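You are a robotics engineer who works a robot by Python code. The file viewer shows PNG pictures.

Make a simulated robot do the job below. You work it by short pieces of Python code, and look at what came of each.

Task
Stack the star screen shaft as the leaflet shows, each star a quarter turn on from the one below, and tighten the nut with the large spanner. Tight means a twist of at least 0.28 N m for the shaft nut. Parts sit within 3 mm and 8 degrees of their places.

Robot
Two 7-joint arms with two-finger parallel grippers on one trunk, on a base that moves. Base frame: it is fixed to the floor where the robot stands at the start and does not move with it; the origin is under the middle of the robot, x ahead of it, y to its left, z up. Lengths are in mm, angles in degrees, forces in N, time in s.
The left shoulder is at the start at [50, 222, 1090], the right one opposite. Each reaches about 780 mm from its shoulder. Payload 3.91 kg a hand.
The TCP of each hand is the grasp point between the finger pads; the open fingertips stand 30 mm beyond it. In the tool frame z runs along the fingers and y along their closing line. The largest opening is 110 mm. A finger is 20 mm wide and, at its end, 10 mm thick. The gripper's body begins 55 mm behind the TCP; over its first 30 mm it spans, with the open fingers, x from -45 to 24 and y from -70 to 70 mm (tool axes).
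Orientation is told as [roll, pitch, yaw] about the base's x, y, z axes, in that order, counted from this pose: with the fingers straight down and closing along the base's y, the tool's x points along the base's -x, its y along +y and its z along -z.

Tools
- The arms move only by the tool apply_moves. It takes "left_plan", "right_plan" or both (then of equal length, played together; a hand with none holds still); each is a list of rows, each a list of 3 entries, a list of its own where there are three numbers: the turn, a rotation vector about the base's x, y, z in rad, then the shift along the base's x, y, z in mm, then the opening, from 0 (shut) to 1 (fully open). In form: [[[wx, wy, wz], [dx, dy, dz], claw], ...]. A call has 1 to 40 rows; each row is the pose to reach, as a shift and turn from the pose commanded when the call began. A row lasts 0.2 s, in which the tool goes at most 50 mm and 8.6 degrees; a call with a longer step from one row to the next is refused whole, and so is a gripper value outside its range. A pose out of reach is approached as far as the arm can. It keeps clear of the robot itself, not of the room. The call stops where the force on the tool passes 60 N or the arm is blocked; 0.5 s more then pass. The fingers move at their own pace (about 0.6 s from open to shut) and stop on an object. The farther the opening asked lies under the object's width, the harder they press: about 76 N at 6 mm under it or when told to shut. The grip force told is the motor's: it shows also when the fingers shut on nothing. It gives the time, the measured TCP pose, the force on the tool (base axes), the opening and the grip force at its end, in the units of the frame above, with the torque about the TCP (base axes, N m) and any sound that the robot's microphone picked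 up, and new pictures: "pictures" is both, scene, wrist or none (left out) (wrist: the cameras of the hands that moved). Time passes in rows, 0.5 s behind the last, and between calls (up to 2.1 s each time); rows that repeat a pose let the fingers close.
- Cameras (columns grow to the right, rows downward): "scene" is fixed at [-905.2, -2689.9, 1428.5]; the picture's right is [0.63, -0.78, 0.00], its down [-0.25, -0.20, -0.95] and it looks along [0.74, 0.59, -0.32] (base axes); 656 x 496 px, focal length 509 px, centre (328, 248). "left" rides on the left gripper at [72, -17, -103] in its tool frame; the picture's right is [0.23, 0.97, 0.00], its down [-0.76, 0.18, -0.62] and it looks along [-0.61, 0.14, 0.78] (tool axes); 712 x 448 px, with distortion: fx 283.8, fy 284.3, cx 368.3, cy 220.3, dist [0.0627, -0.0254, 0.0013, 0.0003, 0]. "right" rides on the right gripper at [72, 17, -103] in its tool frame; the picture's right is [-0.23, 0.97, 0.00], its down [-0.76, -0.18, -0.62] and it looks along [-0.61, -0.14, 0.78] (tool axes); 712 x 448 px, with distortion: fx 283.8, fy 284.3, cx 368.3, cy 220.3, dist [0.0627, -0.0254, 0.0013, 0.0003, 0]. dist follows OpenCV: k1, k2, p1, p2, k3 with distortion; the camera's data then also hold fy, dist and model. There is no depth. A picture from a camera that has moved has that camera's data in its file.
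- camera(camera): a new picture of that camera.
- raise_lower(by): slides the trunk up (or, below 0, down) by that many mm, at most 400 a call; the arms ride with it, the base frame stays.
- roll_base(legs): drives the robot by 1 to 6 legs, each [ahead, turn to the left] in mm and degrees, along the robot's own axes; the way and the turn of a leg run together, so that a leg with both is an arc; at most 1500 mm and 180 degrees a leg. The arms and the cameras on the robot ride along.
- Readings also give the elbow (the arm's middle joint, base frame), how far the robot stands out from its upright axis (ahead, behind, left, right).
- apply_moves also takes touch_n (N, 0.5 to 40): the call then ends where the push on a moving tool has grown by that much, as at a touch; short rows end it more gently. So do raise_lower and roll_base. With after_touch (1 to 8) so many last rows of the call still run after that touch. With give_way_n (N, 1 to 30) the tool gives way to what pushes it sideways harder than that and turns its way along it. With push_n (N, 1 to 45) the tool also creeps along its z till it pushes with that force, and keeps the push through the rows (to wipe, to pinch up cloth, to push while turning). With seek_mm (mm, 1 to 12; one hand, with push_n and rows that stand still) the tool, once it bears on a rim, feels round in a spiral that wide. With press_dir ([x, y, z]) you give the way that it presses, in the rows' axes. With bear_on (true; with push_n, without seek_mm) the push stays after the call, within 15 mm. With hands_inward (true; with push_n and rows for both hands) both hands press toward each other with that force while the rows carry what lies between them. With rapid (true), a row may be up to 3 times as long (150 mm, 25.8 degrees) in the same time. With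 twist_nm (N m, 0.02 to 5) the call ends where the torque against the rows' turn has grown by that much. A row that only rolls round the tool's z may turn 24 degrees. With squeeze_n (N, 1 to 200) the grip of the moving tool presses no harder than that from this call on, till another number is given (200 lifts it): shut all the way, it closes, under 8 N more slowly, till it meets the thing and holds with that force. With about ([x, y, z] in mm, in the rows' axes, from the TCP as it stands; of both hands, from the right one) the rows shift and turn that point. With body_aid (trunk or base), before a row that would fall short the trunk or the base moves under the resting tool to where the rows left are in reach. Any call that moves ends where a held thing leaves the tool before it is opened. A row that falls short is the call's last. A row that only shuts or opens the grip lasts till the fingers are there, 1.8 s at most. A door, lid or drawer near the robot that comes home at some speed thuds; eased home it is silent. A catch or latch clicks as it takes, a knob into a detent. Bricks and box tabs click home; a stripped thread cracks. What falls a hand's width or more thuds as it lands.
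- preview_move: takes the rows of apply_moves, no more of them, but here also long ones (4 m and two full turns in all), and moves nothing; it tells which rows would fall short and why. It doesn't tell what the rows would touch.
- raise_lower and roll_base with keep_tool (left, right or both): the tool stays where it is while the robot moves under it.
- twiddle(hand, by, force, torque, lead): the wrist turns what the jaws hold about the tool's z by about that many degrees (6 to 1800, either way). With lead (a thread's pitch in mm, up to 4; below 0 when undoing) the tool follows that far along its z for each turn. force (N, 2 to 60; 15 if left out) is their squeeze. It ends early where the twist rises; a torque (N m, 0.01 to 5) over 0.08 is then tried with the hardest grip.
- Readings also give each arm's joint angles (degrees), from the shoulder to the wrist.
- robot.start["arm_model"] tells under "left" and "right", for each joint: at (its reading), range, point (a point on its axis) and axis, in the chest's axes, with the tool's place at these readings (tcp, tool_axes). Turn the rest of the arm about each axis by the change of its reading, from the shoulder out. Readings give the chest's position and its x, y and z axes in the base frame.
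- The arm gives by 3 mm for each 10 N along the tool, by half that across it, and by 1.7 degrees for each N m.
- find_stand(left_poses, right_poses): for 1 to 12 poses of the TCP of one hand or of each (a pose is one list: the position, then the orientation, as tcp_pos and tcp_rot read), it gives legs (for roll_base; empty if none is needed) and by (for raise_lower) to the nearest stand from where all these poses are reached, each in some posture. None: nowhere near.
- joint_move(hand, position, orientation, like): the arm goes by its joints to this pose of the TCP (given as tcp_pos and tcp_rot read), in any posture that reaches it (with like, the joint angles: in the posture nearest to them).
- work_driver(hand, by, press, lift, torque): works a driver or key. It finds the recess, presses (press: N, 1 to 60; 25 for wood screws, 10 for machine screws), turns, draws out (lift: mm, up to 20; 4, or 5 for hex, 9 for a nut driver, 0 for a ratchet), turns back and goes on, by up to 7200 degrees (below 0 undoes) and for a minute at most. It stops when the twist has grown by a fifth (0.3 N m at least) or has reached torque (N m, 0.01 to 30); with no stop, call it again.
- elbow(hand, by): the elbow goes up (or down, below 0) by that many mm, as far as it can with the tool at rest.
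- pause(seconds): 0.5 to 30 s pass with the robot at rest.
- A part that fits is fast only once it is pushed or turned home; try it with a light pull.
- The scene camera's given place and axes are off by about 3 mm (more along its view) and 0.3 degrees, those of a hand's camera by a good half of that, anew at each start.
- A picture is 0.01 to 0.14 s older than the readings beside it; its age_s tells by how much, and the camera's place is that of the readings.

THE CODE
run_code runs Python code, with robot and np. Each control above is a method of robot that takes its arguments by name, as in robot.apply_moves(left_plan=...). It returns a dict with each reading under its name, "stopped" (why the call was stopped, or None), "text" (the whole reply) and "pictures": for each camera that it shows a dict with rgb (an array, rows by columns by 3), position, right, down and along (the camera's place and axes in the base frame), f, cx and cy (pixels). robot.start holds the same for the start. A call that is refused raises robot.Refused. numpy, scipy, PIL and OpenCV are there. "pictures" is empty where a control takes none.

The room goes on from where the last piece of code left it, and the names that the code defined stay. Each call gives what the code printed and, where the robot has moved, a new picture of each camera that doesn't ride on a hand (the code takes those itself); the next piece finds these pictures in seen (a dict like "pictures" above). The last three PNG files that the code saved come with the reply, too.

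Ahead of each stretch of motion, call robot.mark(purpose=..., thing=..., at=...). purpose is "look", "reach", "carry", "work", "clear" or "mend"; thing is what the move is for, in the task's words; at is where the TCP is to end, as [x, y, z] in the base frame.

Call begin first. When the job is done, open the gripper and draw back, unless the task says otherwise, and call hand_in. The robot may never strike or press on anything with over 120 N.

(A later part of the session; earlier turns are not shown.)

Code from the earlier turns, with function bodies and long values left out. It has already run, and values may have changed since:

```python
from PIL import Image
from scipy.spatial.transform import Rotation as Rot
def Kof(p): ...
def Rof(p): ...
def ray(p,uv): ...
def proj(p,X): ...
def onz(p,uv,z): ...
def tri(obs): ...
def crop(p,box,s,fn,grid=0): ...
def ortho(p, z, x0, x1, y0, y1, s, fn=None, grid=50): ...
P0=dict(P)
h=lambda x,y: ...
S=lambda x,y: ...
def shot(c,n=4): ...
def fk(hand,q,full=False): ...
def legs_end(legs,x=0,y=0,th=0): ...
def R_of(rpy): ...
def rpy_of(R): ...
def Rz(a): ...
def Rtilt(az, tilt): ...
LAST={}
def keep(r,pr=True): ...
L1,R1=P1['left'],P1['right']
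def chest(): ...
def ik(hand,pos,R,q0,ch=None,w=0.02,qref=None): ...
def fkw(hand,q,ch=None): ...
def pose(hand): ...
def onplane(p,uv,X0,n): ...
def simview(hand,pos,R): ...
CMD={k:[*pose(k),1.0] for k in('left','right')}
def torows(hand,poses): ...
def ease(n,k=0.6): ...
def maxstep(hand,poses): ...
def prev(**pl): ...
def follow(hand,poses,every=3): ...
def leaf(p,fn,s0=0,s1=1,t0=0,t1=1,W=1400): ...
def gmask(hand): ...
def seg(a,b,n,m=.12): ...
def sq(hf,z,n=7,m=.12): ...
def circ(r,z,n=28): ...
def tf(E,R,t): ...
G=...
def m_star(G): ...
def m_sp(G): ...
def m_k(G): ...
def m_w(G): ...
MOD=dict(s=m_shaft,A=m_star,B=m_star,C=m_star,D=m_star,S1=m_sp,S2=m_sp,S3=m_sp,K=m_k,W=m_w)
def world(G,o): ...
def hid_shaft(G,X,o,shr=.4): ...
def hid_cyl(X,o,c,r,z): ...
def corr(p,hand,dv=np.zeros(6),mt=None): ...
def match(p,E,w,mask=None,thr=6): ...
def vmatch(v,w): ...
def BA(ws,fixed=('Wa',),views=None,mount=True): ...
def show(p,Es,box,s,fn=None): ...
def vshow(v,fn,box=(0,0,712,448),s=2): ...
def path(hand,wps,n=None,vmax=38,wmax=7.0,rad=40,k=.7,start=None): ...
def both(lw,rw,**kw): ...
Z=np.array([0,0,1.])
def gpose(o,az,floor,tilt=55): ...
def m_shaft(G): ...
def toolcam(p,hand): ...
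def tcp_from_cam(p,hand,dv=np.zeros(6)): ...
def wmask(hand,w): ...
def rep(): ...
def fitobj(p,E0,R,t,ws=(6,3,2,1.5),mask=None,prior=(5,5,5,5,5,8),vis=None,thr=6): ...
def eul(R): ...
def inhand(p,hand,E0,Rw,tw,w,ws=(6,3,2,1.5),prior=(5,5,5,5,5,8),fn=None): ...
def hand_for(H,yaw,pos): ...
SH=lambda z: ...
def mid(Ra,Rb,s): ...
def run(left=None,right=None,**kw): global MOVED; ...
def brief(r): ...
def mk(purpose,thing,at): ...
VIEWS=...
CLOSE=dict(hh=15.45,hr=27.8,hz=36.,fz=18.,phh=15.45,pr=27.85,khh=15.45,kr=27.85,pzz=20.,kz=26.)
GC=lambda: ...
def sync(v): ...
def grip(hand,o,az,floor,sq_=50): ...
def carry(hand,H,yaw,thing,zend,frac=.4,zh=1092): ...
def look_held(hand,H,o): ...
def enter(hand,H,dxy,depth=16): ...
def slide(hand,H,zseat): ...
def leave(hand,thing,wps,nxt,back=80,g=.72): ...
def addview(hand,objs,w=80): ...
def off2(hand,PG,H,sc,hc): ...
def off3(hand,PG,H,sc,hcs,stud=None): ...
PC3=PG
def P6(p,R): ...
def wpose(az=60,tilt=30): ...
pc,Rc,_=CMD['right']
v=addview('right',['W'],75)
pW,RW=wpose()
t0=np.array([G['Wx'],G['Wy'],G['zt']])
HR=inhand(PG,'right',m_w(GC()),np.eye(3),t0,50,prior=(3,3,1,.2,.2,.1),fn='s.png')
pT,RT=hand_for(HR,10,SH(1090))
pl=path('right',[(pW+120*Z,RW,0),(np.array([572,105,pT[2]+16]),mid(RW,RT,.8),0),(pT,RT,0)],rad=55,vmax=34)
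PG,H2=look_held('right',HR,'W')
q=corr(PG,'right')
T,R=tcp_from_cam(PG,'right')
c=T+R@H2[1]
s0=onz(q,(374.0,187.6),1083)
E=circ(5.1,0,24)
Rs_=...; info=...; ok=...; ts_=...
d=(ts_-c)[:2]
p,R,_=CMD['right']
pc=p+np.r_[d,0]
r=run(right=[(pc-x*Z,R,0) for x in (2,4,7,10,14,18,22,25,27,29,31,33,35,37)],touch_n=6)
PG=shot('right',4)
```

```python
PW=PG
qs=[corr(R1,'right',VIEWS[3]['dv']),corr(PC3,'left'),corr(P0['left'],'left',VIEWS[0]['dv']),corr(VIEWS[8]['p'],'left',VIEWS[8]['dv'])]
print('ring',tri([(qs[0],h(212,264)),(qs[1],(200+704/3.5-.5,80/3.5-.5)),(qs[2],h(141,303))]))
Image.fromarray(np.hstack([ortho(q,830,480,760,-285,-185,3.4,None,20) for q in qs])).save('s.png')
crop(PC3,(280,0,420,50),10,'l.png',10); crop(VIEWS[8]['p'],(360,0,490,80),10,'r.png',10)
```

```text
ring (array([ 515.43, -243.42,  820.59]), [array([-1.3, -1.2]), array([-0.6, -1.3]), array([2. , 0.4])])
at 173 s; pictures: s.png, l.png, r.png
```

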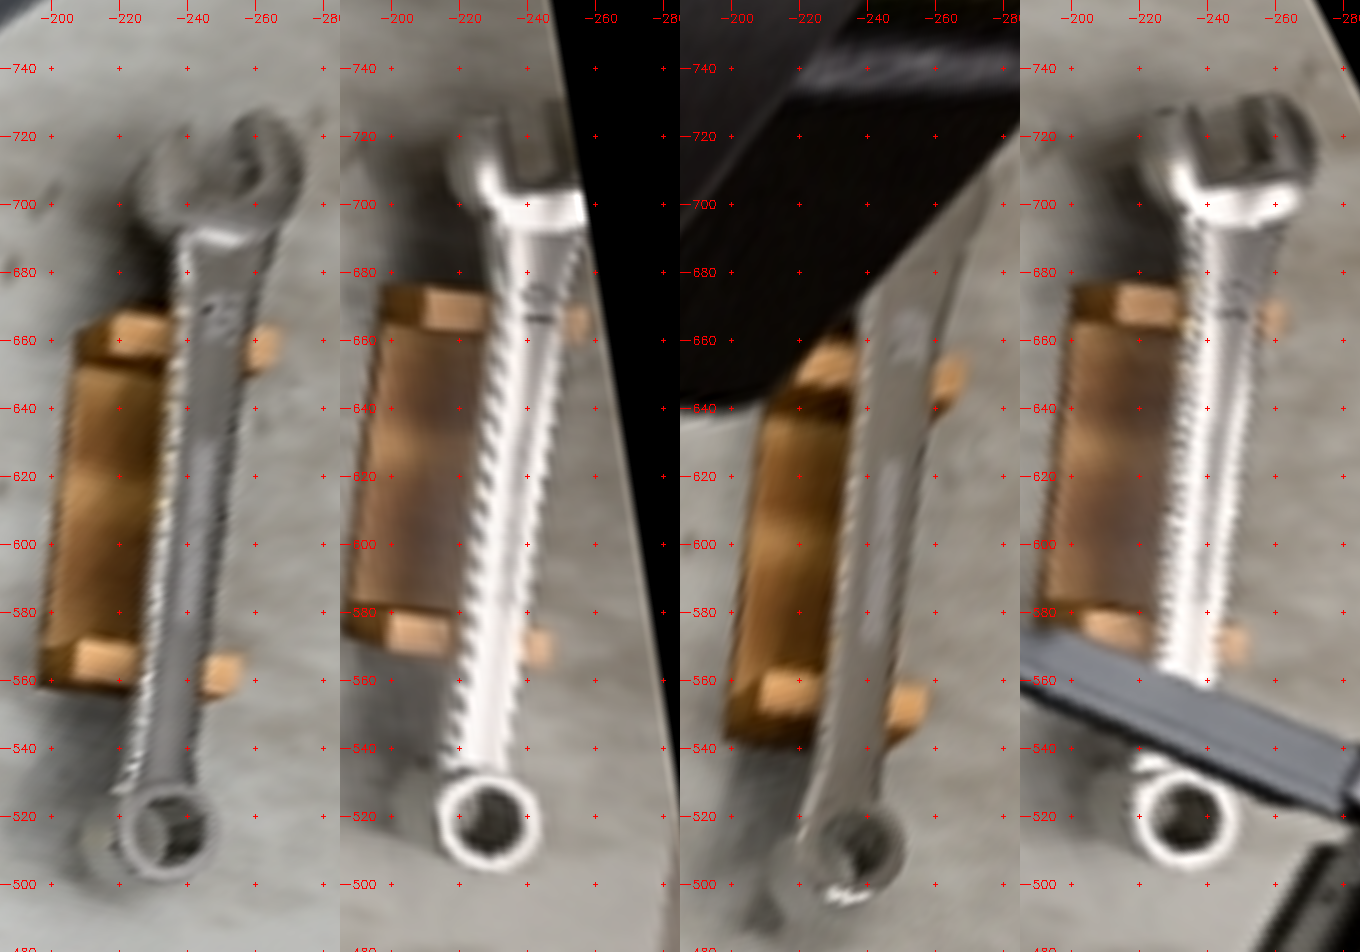

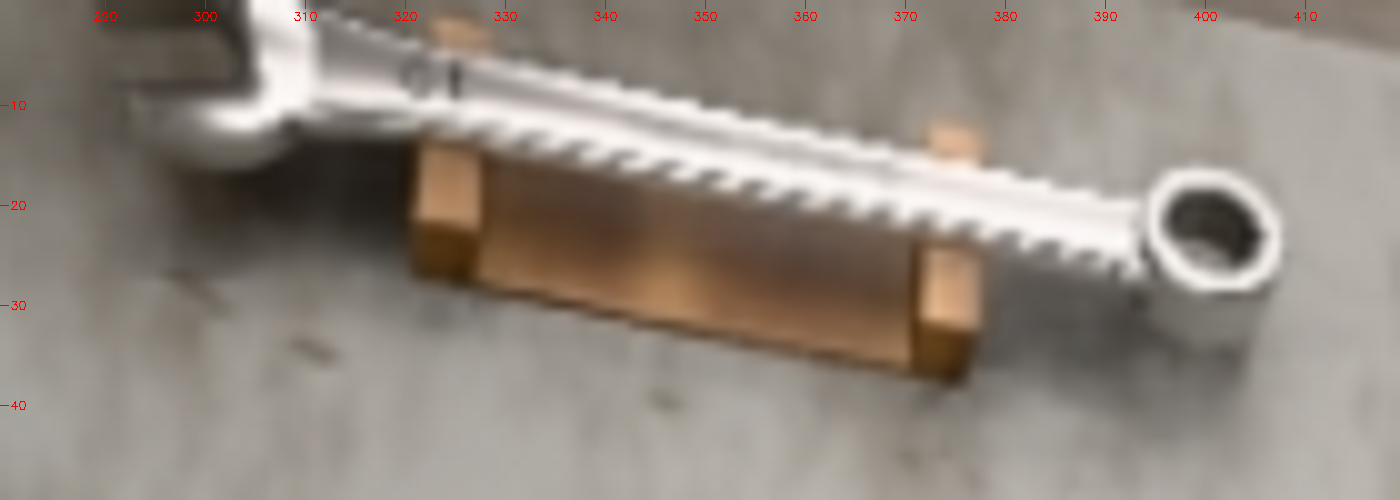

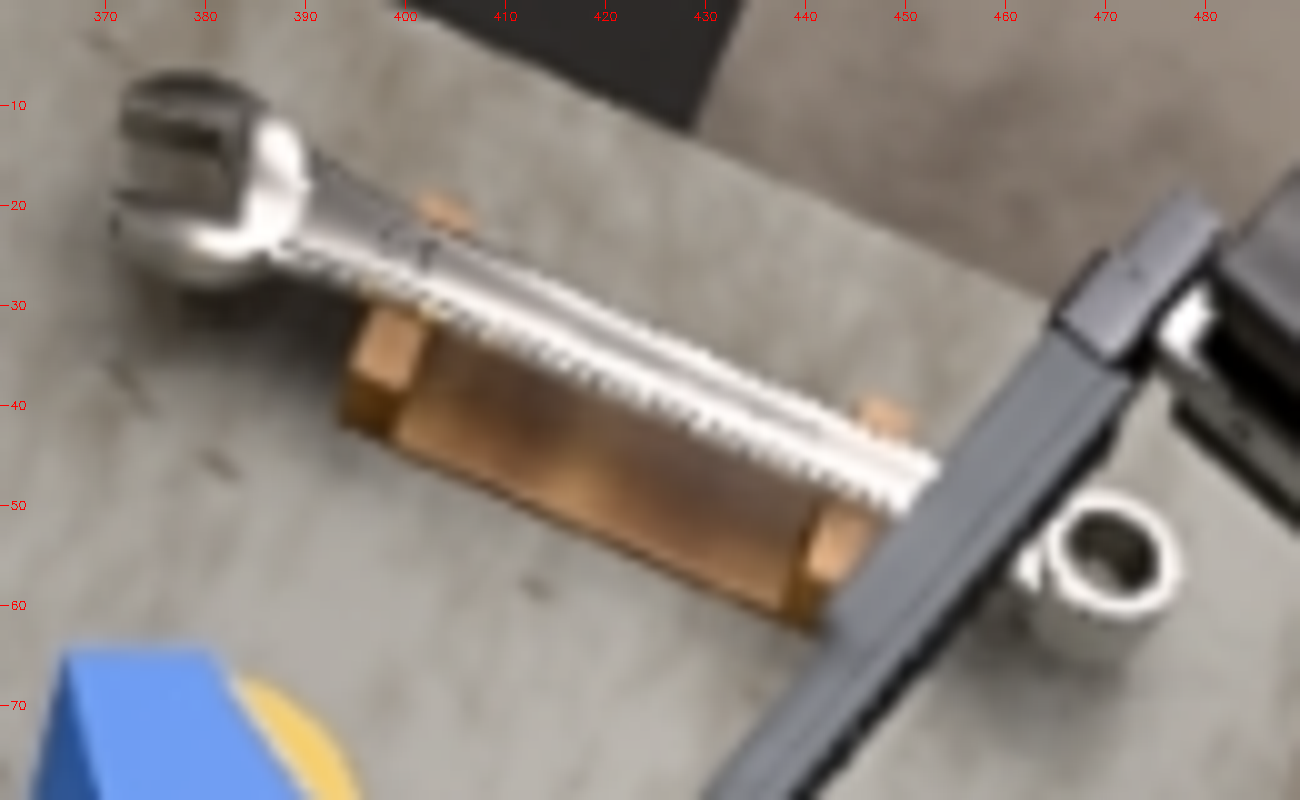

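```python
pc,Rc,_=CMD['right']; pH=np.array([612,-235,950.]); RH=Rtilt(0,42)
pl=path('right',[(pc-50*Rc[:,2],Rc,.66),(np.array([650,50,1130.]),mid(Rc,RH,.3),.66),(pH,RH,.66)],vmax=38,start=[pc,Rc,.66],rad=50)
r=prev(right=pl); follow('right',pl); assert 'every row' in r['text']
mk('clear','washer',pH); r=run(right=[(pc,Rc,.66)]+pl)
PSP=shot('right',4); crop(PSP,(0,0,712,448),2,'r.png',50)
legs=[[35,21],[100,0],[22,-56]]
x0,y0,h0=LAST['robot x, y, heading']; print(x0,y0,h0,LAST['chest position'])
for k in(1,2,3):
    e=legs_end(legs[:k],x0,y0,h0); ch=(np.array([e[0],e[1],1090]),Rz(e[2])); print(e)
    for hnd in('left','right'): print(hnd,*[np.round(x) for x in ik(hnd,CMD[hnd][0],CMD[hnd][1],LAST[hnd+'_joint angles'],ch)])
ql=LAST['left_joint angles']
print(*[np.round(x) for x in ik('left',[1052,598,831],Rtilt(-71,0),ql,ch)])
for up in(0,70,130):
    c2=(ch[0]+up*Z,ch[1]); print(up,*[np.round(x) for x in ik('left',[682,233,1110],Rtilt(-110,0),ql,c2)])
```

```text
preview: every row is in reach [array([36.6,  5.3])]
right 3 [ 673.  201. 1130.] [108.  28. -74.  91. -72.  84.  -1.] 0.0 [ 528. -125. 1175.]
right 6 [ 661.  122. 1133.] [109.  43. -73. 103. -73.  84.   7.] 0.0 [ 487. -191. 1166.]
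right 9 [ 647.   24. 1113.] [107.  62. -72. 114. -77.  83.  12.] 0.0 [ 417. -257. 1139.]
right 12 [ 634.  -68. 1056.] [101.  82. -76. 124. -85.  75.  15.] 0.0 [ 327. -295. 1103.]
right 15 [ 623. -151. 1003.] [ 96.  97. -82. 126. -94.  64.  16.] 0.0 [ 251. -300. 1088.]
right 18 [ 615. -212.  964.] [  93.  105.  -88.  124. -101.   55.   19.] 0.0 [ 211. -294. 1085.]
right 20 [ 612. -235.  950.] [  91.  107.  -90.  123. -103.   51.   20.] 0.0 [ 202. -292. 1085.]
stopped: None | time: 177.5 | R tcp_pos: [609.7, -232.8, 948.1] | R tcp_rot: [0.2, 41.8, -179.8] | R force: [-0.3, -0.7, 0.3] | R torque: [0.0, 0.02, -0.01] | R gripper_width: 72.8 | R grasp_force: 0.0 | R joint angles: [89.9, 107.0, -89.4, 123.1, -103.2, 50.4, 20.4] | R elbow: [200.9, -292.7, 1087.1]
  cmd [ 612. -235.  950.] err right [-2.3  2.2 -1.9] [-0.15  0.2   0.07]
220.0 220.8 -0.4 [222.3, 220.5, 1086.4]
[254.27 226.9   20.6 ]
left [ 93.  18. -66.  54. -89.  96. -37.] 0.0 [ 467.  622. 1115.]
right [ 125.  147.  -90.  126. -101.   82.   -4.] 18.0 [ 258. -200.  954.]
[347.87 262.09  20.6 ]
left [ 89.  32. -64.  90. -85.  96. -17.] 0.0 [ 512.  713. 1096.]
right [ 147.  147.  -73.  117. -103.  115.  -22.] 52.0 [ 410. -142.  892.]
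[368.83 259.37 -35.4 ]
left [107. 129. -66. 130. -67. 106. -13.] 0.0 [ 542.  707. 1048.]
right [ 89.  75. -89. 115. -94.  49.   6.] 0.0 [ 196. -237. 1089.]
[ 67.  78. -75.  48. -89.  81. -66.] 0.0 [ 766.  602. 1063.]
0 [112.  46. -66. 124. -52. 112.  15.] 0.0 [ 819.  458. 1181.]
70 [101.  49. -67. 133. -62. 107.  16.] 0.0 [ 828.  465. 1209.]
130 [ 91.  50. -70. 139. -74. 103.  16.] 0.0 [ 831.  471. 1230.]
at 178 s; pictures: scene, r.png
```

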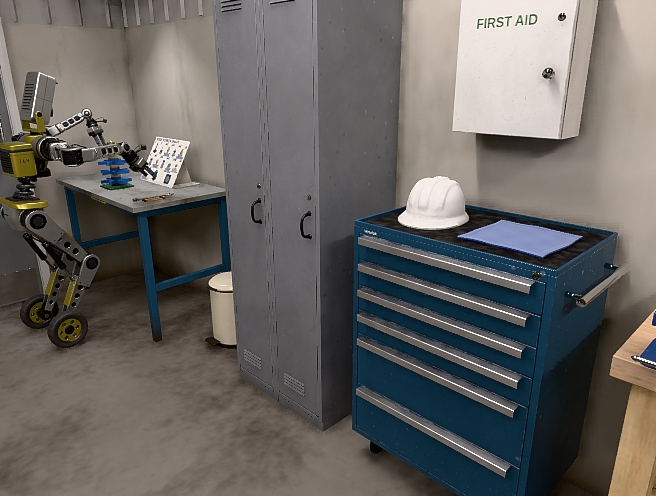

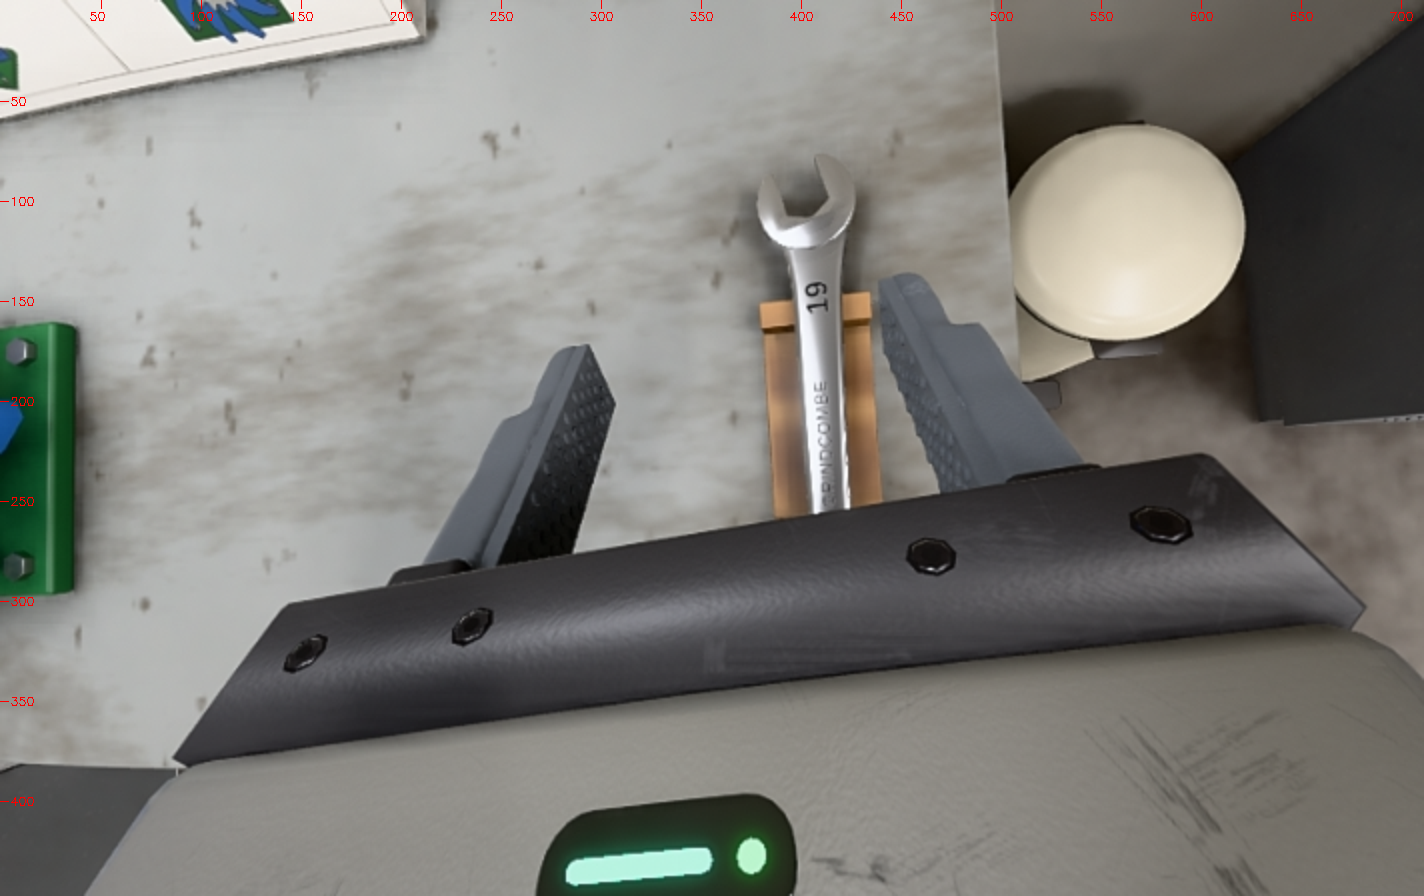

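```python
legs=[[30,10],[113,0],[25,-39]]
print(legs_end(legs,x0,y0,h0))
mk('reach','shaft nut',[1052,598,831])
r=robot.roll_base(legs=legs,keep_tool='left'); keep(r)
for k in('left','right'): CMD[k]=[*pose(k),CMD[k][2]]
PX=shot('left',3); crop(PX,(0,0,712,448),1.5,'l.png'); PY=shot('right',3); crop(PY,(0,0,712,448),1.5,'r.png')
```

```text
[385.44 237.83 -29.4 ]
time: 189.4
left_tcp_pos: [770.1, 520.7, 1039.6]
left_tcp_rot: [-0.2, 20.1, 125.1]
left_force: [0.2, -0.1, 0.5]
left_torque: [0.03, 0.02, -0.01]
left_gripper_width: 49.8
left_grasp_force: 0.1
left_joint angles: [81.5, 108.7, -53.7, 125.9, -65.4, 91.2, -13.7]
left_elbow: [512.0, 731.8, 1111.3]
right_tcp_pos: [608.1, -313.3, 949.1]
right_tcp_rot: [0.1, 42.0, 161.6]
right_force: [1.1, 0.2, 0.2]
right_torque: [-0.02, -0.01, 0.02]
right_gripper_width: 72.8
right_grasp_force: 0.1
right_joint angles: [88.9, 107.1, -88.4, 123.3, -103.5, 50.3, 21.2]
right_elbow: [202.0, -241.4, 1084.9]
trunk travel left (down, up): [-328.0, 155.0]
robot x, y, heading: [379.6, 241.4, -18.3]
stands out: [418.0, 293.0, 573.0, 568.0]
chest position: [379.9, 240.1, 1086.9]
chest axes: [[0.9485, -0.3169, 0.0], [0.3169, 0.9485, 0.0], [0.0, 0.0, 1.0]]
stops so far: 1
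stopped in leg 3: the robot was blocked (the scanner: something stands in the base's way); the commanded pose is now the measured one
at 189 s; pictures: scene, l.png, r.png
```

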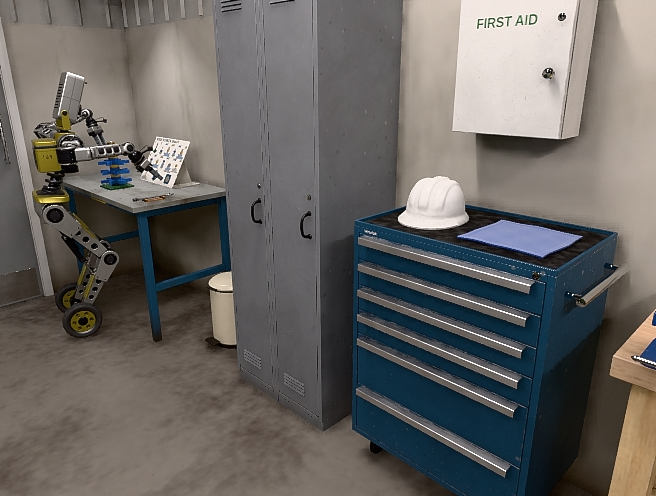

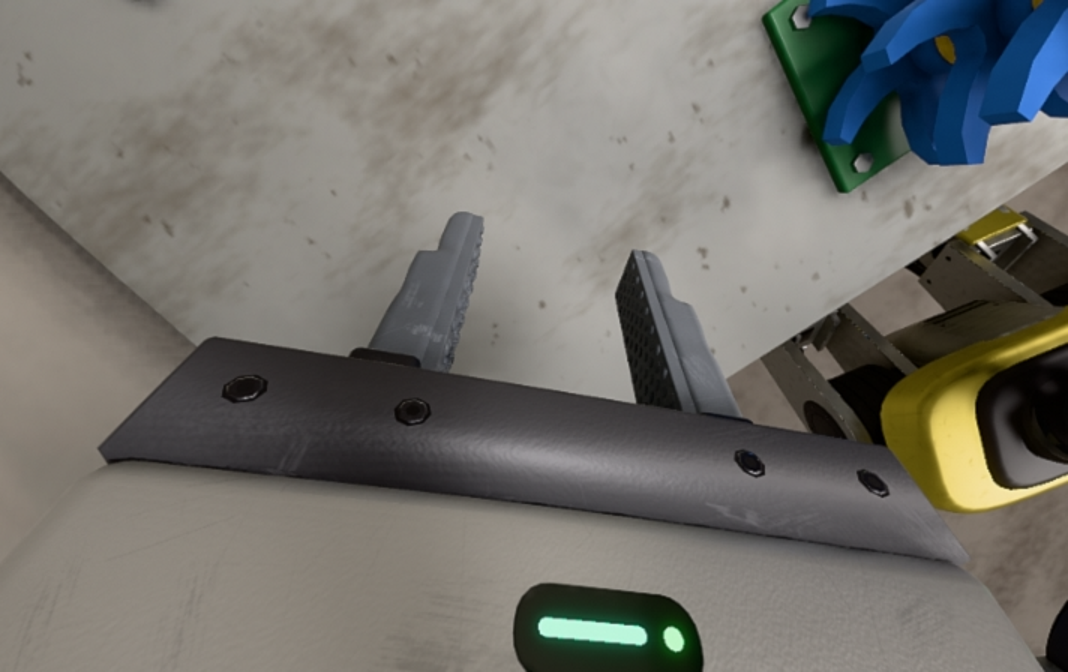

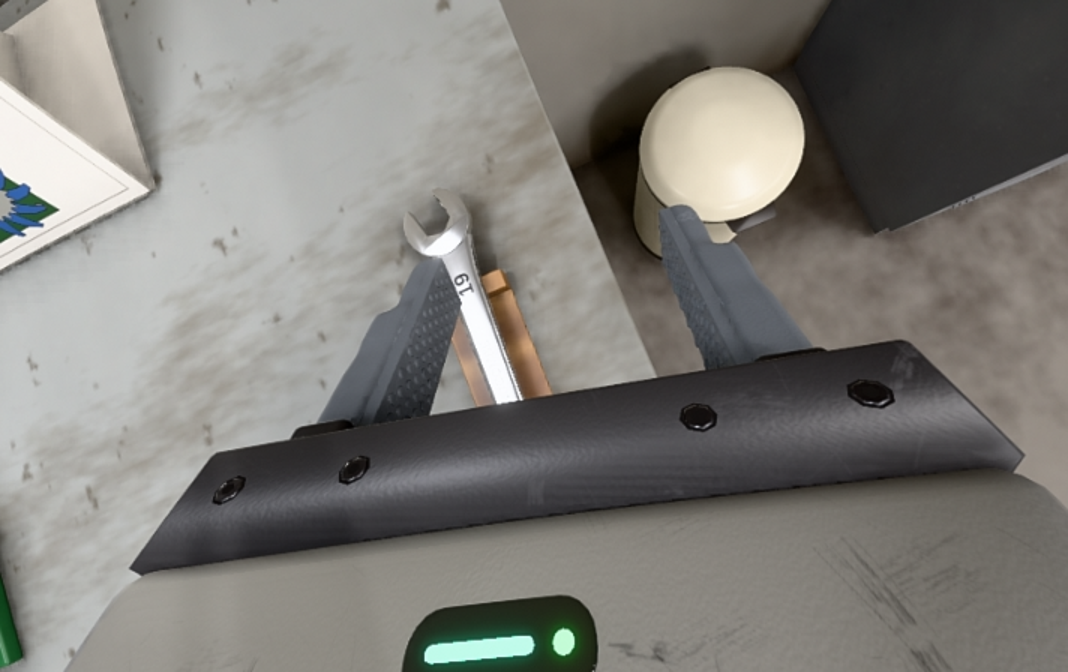

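```python
for tilt in(0,2,4):
    R=Rot.from_rotvec(np.radians(tilt)*-Rz(16)[:,1]).as_matrix()@Rtilt(-71,0); pN=np.array([G['Nx'],G['Ny'],G['zt']+4.5])-R[:,2]*26.7
    pl=path('left',[(pN+[-25,-8,50],R,.33),(pN,R,.33)])
    print(tilt,R[:,2],ik('left',pN,R,LAST['left_joint angles'])); prev(left=pl)
```

```text
0 [ 0.  0. -1.] (array([ 79.77,  45.5 , -80.26,  22.97, -95.02,  84.35, -75.59]), np.float64(0.11574921267659007), array([ 768.1 ,  554.84, 1050.74]))
preview: every row is in reach [array([35.1,  2.9])]
2 [ 0.03  0.01 -1.  ] (array([ 78.54,  49.65, -79.41,  31.57, -95.97,  82.73, -71.15]), np.float64(0.06804342303967623), array([ 758.31,  574.57, 1049.27]))
preview: every row is in reach [array([37.9,  3.1])]
4 [ 0.07  0.02 -1.  ] (array([ 77.48,  52.67, -78.75,  37.82, -96.94,  81.01, -67.87]), np.float64(0.050453286583886), array([ 750.28,  588.43, 1048.23]))
preview: every row is in reach [array([37.8,  3.1])]
at 189 s; pictures: scene
```

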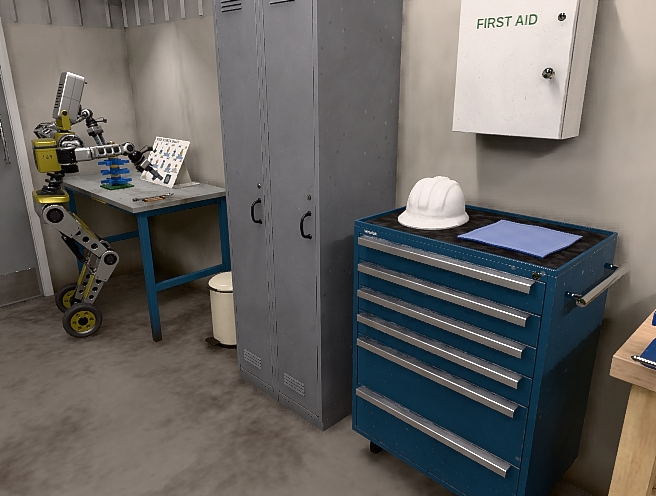

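```python
RN=Rtilt(-71,0); pN=np.array([G['Nx'],G['Ny'],G['zt']+31.5])
pl=path('left',[(pN+[-30,-9,70],RN,.33),(pN+22*Z,RN,.33)],vmax=32)
r=run(left=pl)
PN=shot('left',6); crop(PN,(280,100,460,260),6,'l.png',10)
G.update(ns=10.9,nz=9.6,nh=6.0)
def hexa(s,z,n=4): 
    c=[(s*np.cos(k*np.pi/3),s*np.sin(k*np.pi/3),z) for k in range(6)]; return np.vstack([seg(c[k],c[(k+1)%6],n,.22) for k in range(6)])
def m_n(G): return np.vstack([circ(G['nh'],G['nz'],16),hexa(G['ns'],G['nz'])])
MOD['N']=m_n
q=corr(PN,'left'); Ro,to,info,ok=fitobj(q,m_n(G),Rz(G['Na']),[G['Nx'],G['Ny'],G['zt']],ws=(3,2,1.2),prior=(3,3,.3,.05,.05,5),thr=3); print(to,eul(Ro),info,tcp_from_cam(PN,'left')[0])
show(q,[tf(m_n(G),Ro,to)[ok],tf(hexa(G['ns'],0),Ro,to)],(325,135,405,215),12,'r.png');
```

```text
stopped: None | time: 192.8 | L tcp_pos: [1053.3, 597.9, 853.0] | L tcp_rot: [0.1, 0.2, 109.1] | L force: [0.6, -1.0, 0.3] | L torque: [0.0, 0.0, 0.04] | L gripper_width: 38.2 | L grasp_force: 0.1 | L joint angles: [78.0, 47.0, -64.9, 27.1, -108.0, 90.0, -74.2] | L elbow: [764.4, 561.5, 1049.1] | stops so far: 1
  cmd [1052.2  597.7  853.1] err left [ 1.1  0.2 -0.1] [-0.22  0.03  0.1 ]
[1051.6   598.27  799.95] [  0.01   0.   -11.33] {'x': array([-0.6 ,  0.57,  0.35,  0.01,  0.  , -0.33]), 'sd': array([0.1 , 0.14, 0.28, 0.05, 0.05, 1.53]), 'n': 40, 'rms': 0.56} [1051.61  597.68  851.85]
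at 193 s; pictures: scene, l.png, r.png
```

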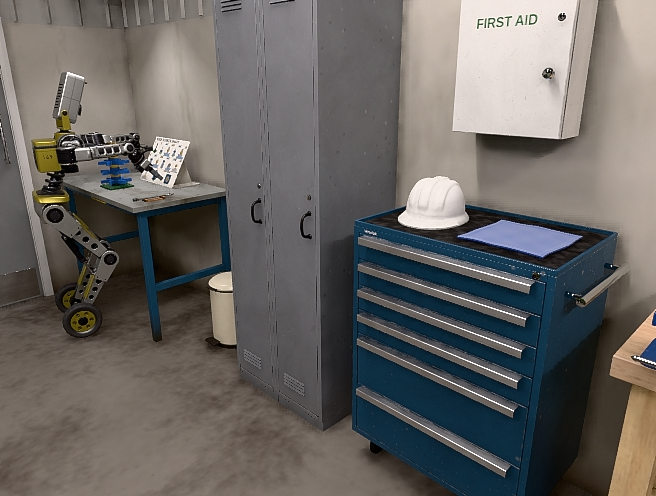

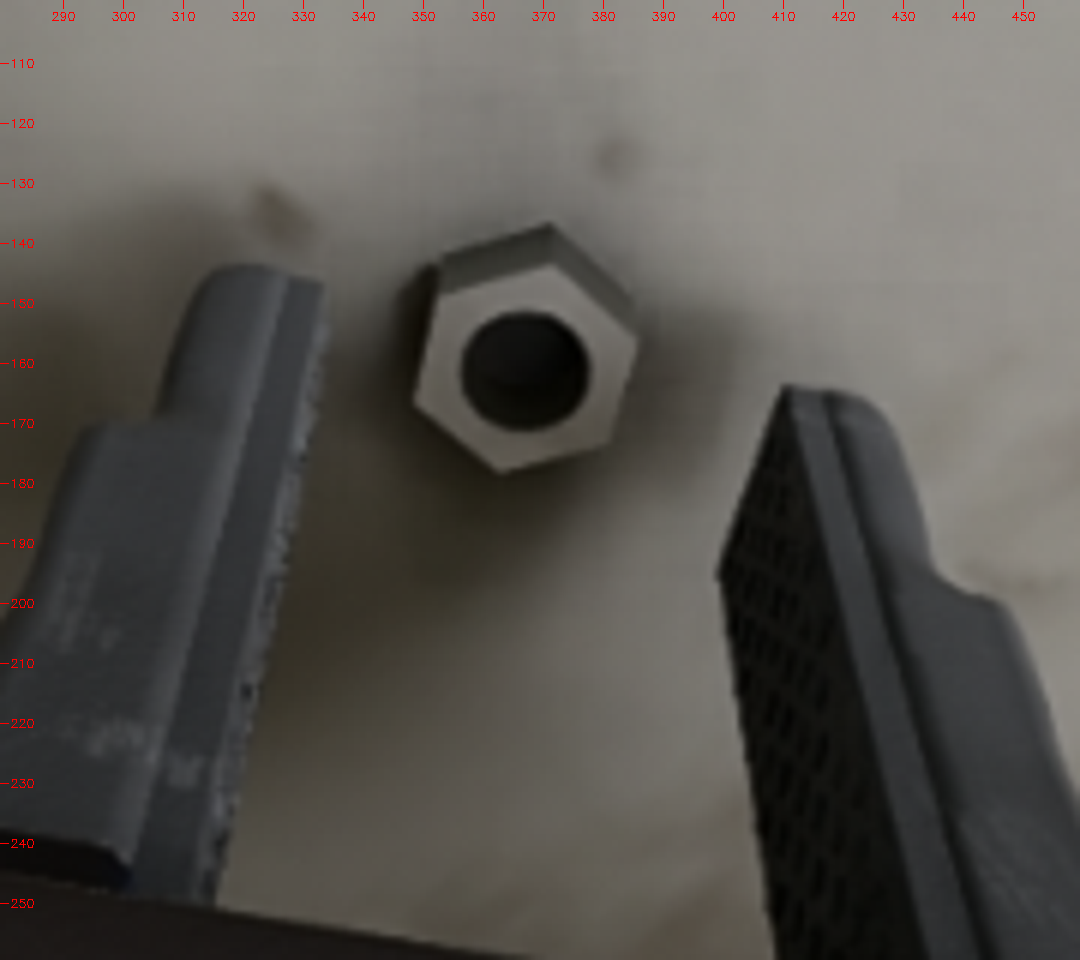

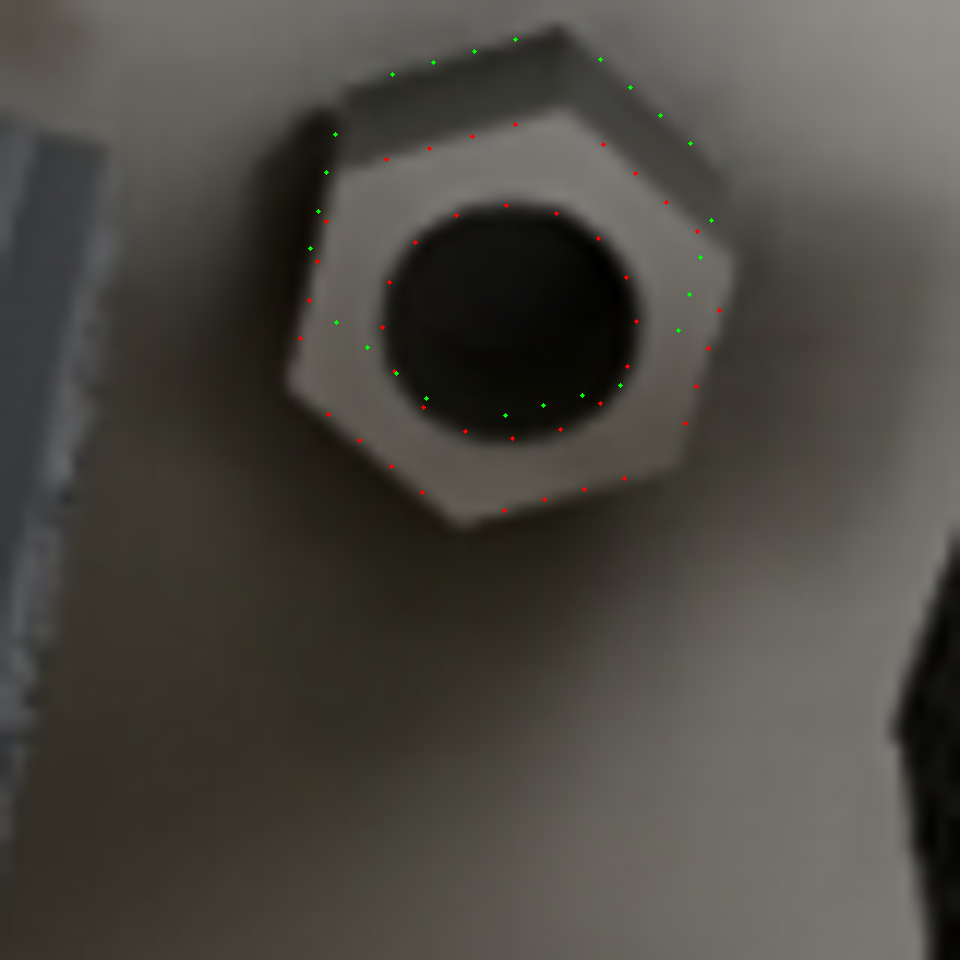

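```python
G.update(ns=10.95,nz=10.,nh=6.05)
pN=np.array([1052.1,598.5,831.5])
r=run(left=path('left',[(pN,RN,.29)],n=4))
assert not r['stopped'] and np.linalg.norm(r['left_force'])<6
r=run(left=[(pN,RN,0)]*2,squeeze_n=25); assert 16<r['left_gripper_width']<21
def nutheld(fn='l.png',n=6):
    p=shot('left',n); q=toolcam(p,'left')
    Ro,to,info,ok=fitobj(q,m_n(G),np.diag([1.,-1,-1]),[0,0,31.8],ws=(3,2,1.2),prior=(3,3,.4,2,2,3),thr=3); print('nut in tool',to,info)
    show(q,[tf(m_n(G),Ro,to)[ok],tf(hexa(G['ns'],0),Ro,to)],(310,110,430,230),8,fn); return p,(Ro,to)
PG,HN=nutheld()
for az in(-90,-110):
    RT=Rtilt(az,0); pT=SH(1084.5+31.8+22)
    pl=path('left',[(pN+[-12,-4,45],RN,0),(np.array([830,470,1080.]),mid(RN,RT,.5),0),(pT,RT,0)],vmax=36)
    prev(left=pl+[(pT-40*Z,RT,0)])
follow('left',pl)
```

```text
stopped: None | time: 194.2 | L tcp_pos: [1052.7, 599.3, 830.2] | L tcp_rot: [0.0, 0.1, 109.1] | L force: [-0.1, 0.3, 0.0] | L torque: [-0.02, 0.01, 0.03] | L gripper_width: 31.1 | L grasp_force: 0.1 | L joint angles: [75.9, 46.0, -64.8, 24.9, -107.5, 87.3, -75.3] | L elbow: [767.1, 558.3, 1040.1] | stops so far: 1
  cmd [1052.1  598.5  831.5] err left [ 0.6  0.8 -1.3] [-0.09 -0.03  0.1 ]
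stopped: None | time: 195.6 | L tcp_pos: [1052.7, 599.3, 830.2] | L tcp_rot: [0.0, 0.1, 109.1] | L force: [-0.1, 0.0, -0.3] | L mean force: [0.07, 0.05, -0.03] | L torque: [0.01, -0.04, 0.0] | L gripper_width: 18.3 | L grasp_force: 21.9 | L joint angles: [75.9, 46.0, -64.8, 24.9, -107.5, 87.3, -75.3] | L elbow: [767.1, 558.3, 1040.1] | stops so far: 1
  cmd [1052.1  598.5  831.5] err left [ 0.6  0.8 -1.3] [-0.09 -0.03  0.1 ]
nut in tool [-0.53  0.43 31.63] {'x': array([-0.53,  0.43, -0.17,  0.05, -2.23, -0.04]), 'sd': array([0.32, 0.22, 0.38, 1.19, 0.86, 1.47]), 'n': 40, 'rms': 0.35}
preview: every row is in reach [array([40. ,  1.1])]
preview: every row is in reach [array([40. ,  2.3])]
left 3 [1040.  594.  870.] [  77.   52.  -64.   38. -107.   93.  -69.] 0.0 [ 752.  587. 1051.]
left 6 [996. 569. 919.] [  76.   63.  -62.   64. -102.  101.  -58.] 0.0 [ 719.  633. 1059.]
left 9 [936. 533. 978.] [ 78.  70. -59.  86. -96. 109. -49.] 0.0 [ 694.  659. 1073.]
left 12 [ 868.  492. 1043.] [ 99.  74. -73. 101. -82. 115. -39.] 0.0 [ 678.  671. 1109.]
left 15 [ 806.  431. 1090.] [121.  69. -88. 111. -67. 115. -28.] 0.0 [ 683.  659. 1153.]
left 18 [ 756.  350. 1109.] [124.  57. -85. 116. -57. 110. -16.] 0.0 [ 713.  614. 1190.]
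left 21 [ 715.  285. 1126.] [126.  43. -83. 115. -51. 106.  -9.] 0.0 [ 731.  558. 1225.]
left 24 [ 687.  241. 1136.] [128.  34. -82. 112. -49. 103.  -6.] 0.0 [ 736.  514. 1247.]
left 25 [ 682.  233. 1138.] [128.  32. -82. 111. -49. 103.  -6.] 0.0 [ 736.  506. 1251.]
at 196 s; pictures: scene, l.png
```

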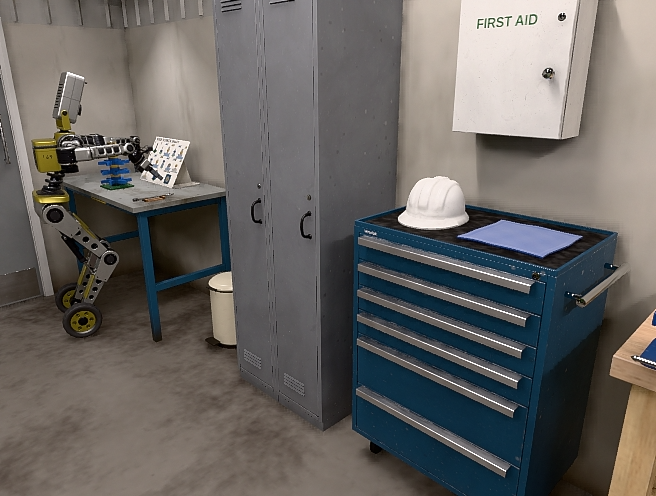

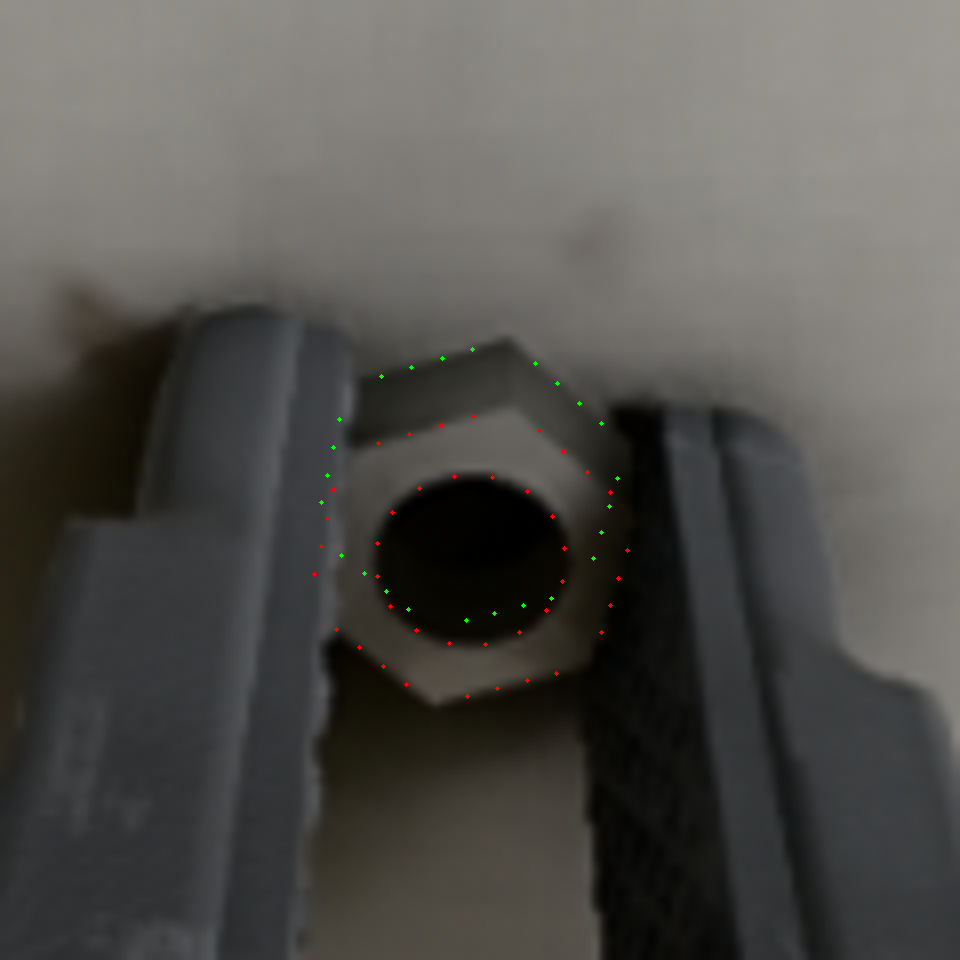

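```python
RT=Rtilt(-95,0); pT=SH(1084.5+31.8+20)
pl=path('left',[(pN+[-12,-4,45],RN,0),(np.array([830,470,1090.]),mid(RN,RT,.5),0),(pT,RT,0)],vmax=34)
r=prev(left=pl); assert 'every row' in r['text']
mk('carry','shaft nut',SH(1115)); r=run(left=pl); print(r["left joints allow a turn about the tool's z of"])
PG,HN=nutheld(); crop(PG,(260,60,480,240),6,'r.png',10)
```

```text
preview: every row is in reach [array([33.9,  1.4])]
stopped: None | time: 201.3 | L tcp_pos: [682.0, 232.2, 1137.0] | L tcp_rot: [-0.3, 0.0, 85.3] | L force: [0.6, 0.1, -0.2] | L torque: [0.01, 0.01, 0.0] | L gripper_width: 18.2 | L grasp_force: 21.7 | L joint angles: [131.5, 32.6, -85.6, 111.3, -47.3, 100.5, 8.0] | L elbow: [727.3, 507.5, 1260.7] | stops so far: 1
  cmd [ 682.23  232.75 1136.3 ] err left [-0.23 -0.55  0.7 ] [-0.03 -0.3   0.3 ]
[190.0, -190.0]
nut in tool [-0.31  0.62 31.68] {'x': array([-0.31,  0.62, -0.12,  0.39, -1.49,  0.46]), 'sd': array([0.32, 0.23, 0.38, 1.25, 0.93, 1.45]), 'n': 33, 'rms': 0.61}
at 201 s; pictures: scene, l.png, r.png
```

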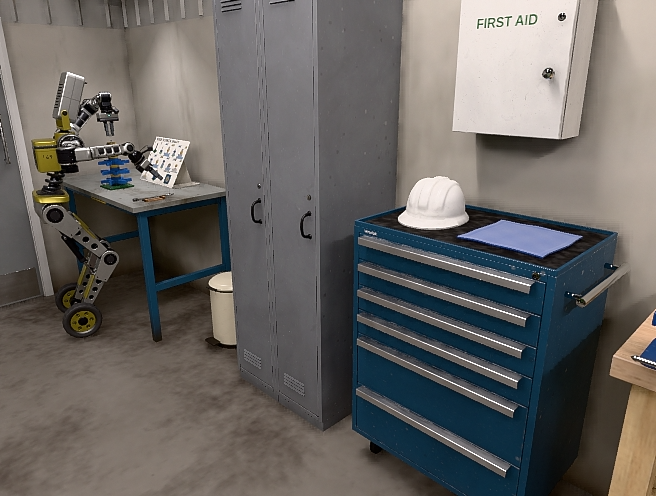

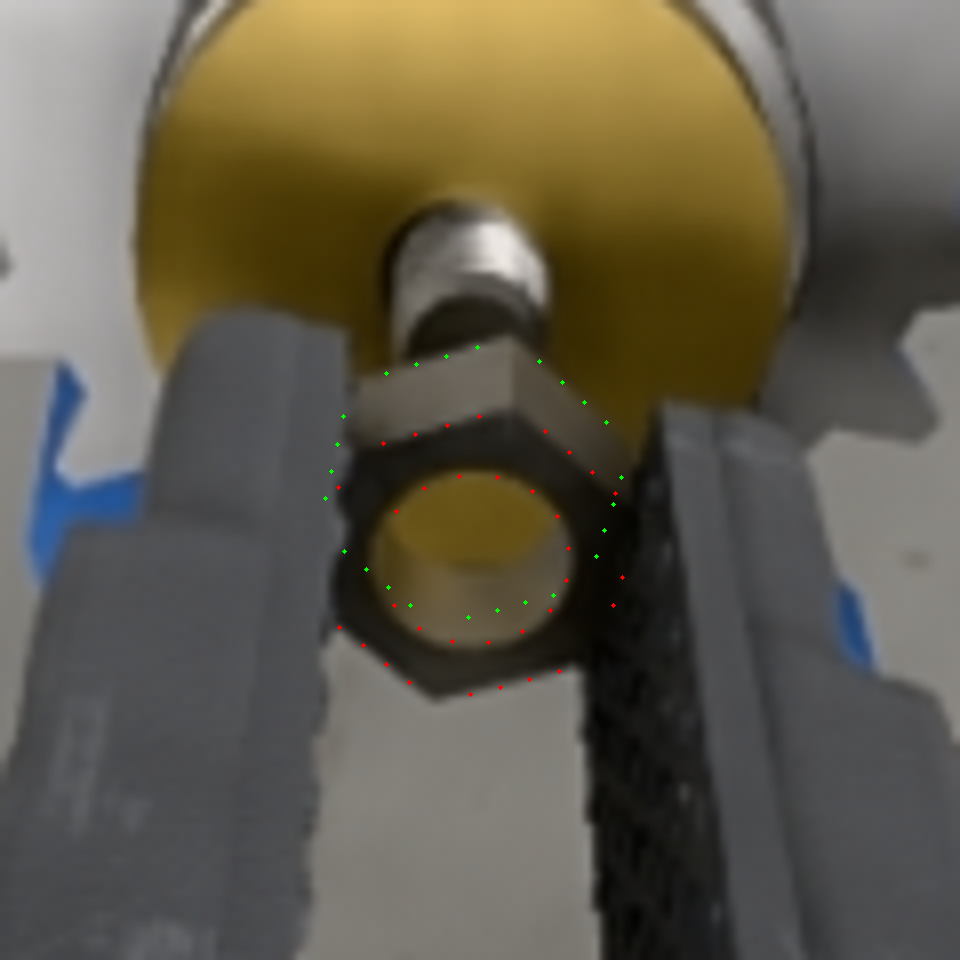

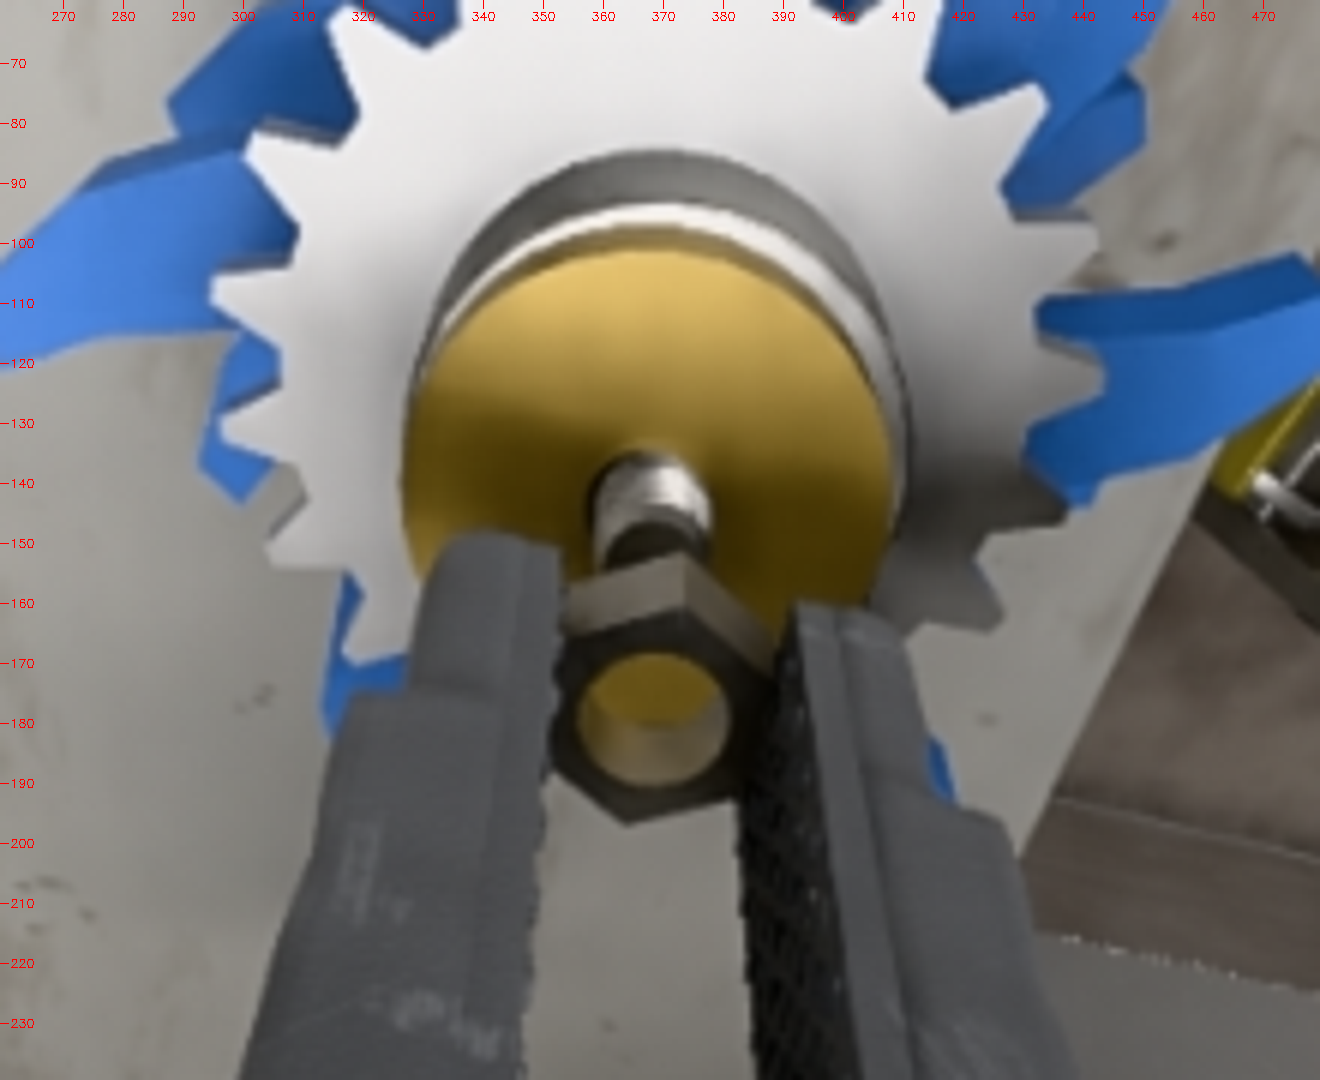

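```python
q=corr(PG,'left'); T,R=tcp_from_cam(PG,'left'); print(T)
mk_=wmask('left',18); mk_[150:,340:400]=0
def arc(r,z,a0,a1,n=30):
    a=np.radians(np.linspace(a0,a1,n)); return np.c_[r*np.cos(a),r*np.sin(a),np.full(n,z),-np.sin(a),np.cos(a),0*a]
azc=np.degrees(np.arctan2(*(q['position']-SH(0))[[1,0]]))
Es=[]
for nm,E,z in(('washer',arc(26,0,azc-100,azc+100),1069.6),('hub base',arc(28,0,azc-60,azc+60),1042),('hub top',arc(27.7,0,azc-60,azc+60),1060),('studtop',arc(5.1,0,azc-60,azc+60,10),1084.5)):
    Ro,to,info,ok=fitobj(q,E,np.eye(3),SH(z),ws=(2.5,1.5,1),prior=(3,3,.3,.01,.01,.01),mask=mk_ if nm!='studtop' else None,thr=4); print(nm,to,info['n'],info['rms']); Es.append(tf(E,Ro,to)[ok])
print('nut',T+R@[-.1,.45,31.7])
show(q,Es,(310,70,430,200),8,'r.png');
```

```text
[ 681.7   230.96 1133.9 ]
washer [ 682.12  231.46 1069.55] 23 0.54
hub base [ 681.27  231.17 1041.91] 30 0.4
hub top [ 682.94  233.49 1059.98] 26 0.58
studtop [ 682.53  231.78 1084.49] 5 0.63
nut [ 681.41  231.04 1102.2 ]
at 201 s; pictures: r.png
```

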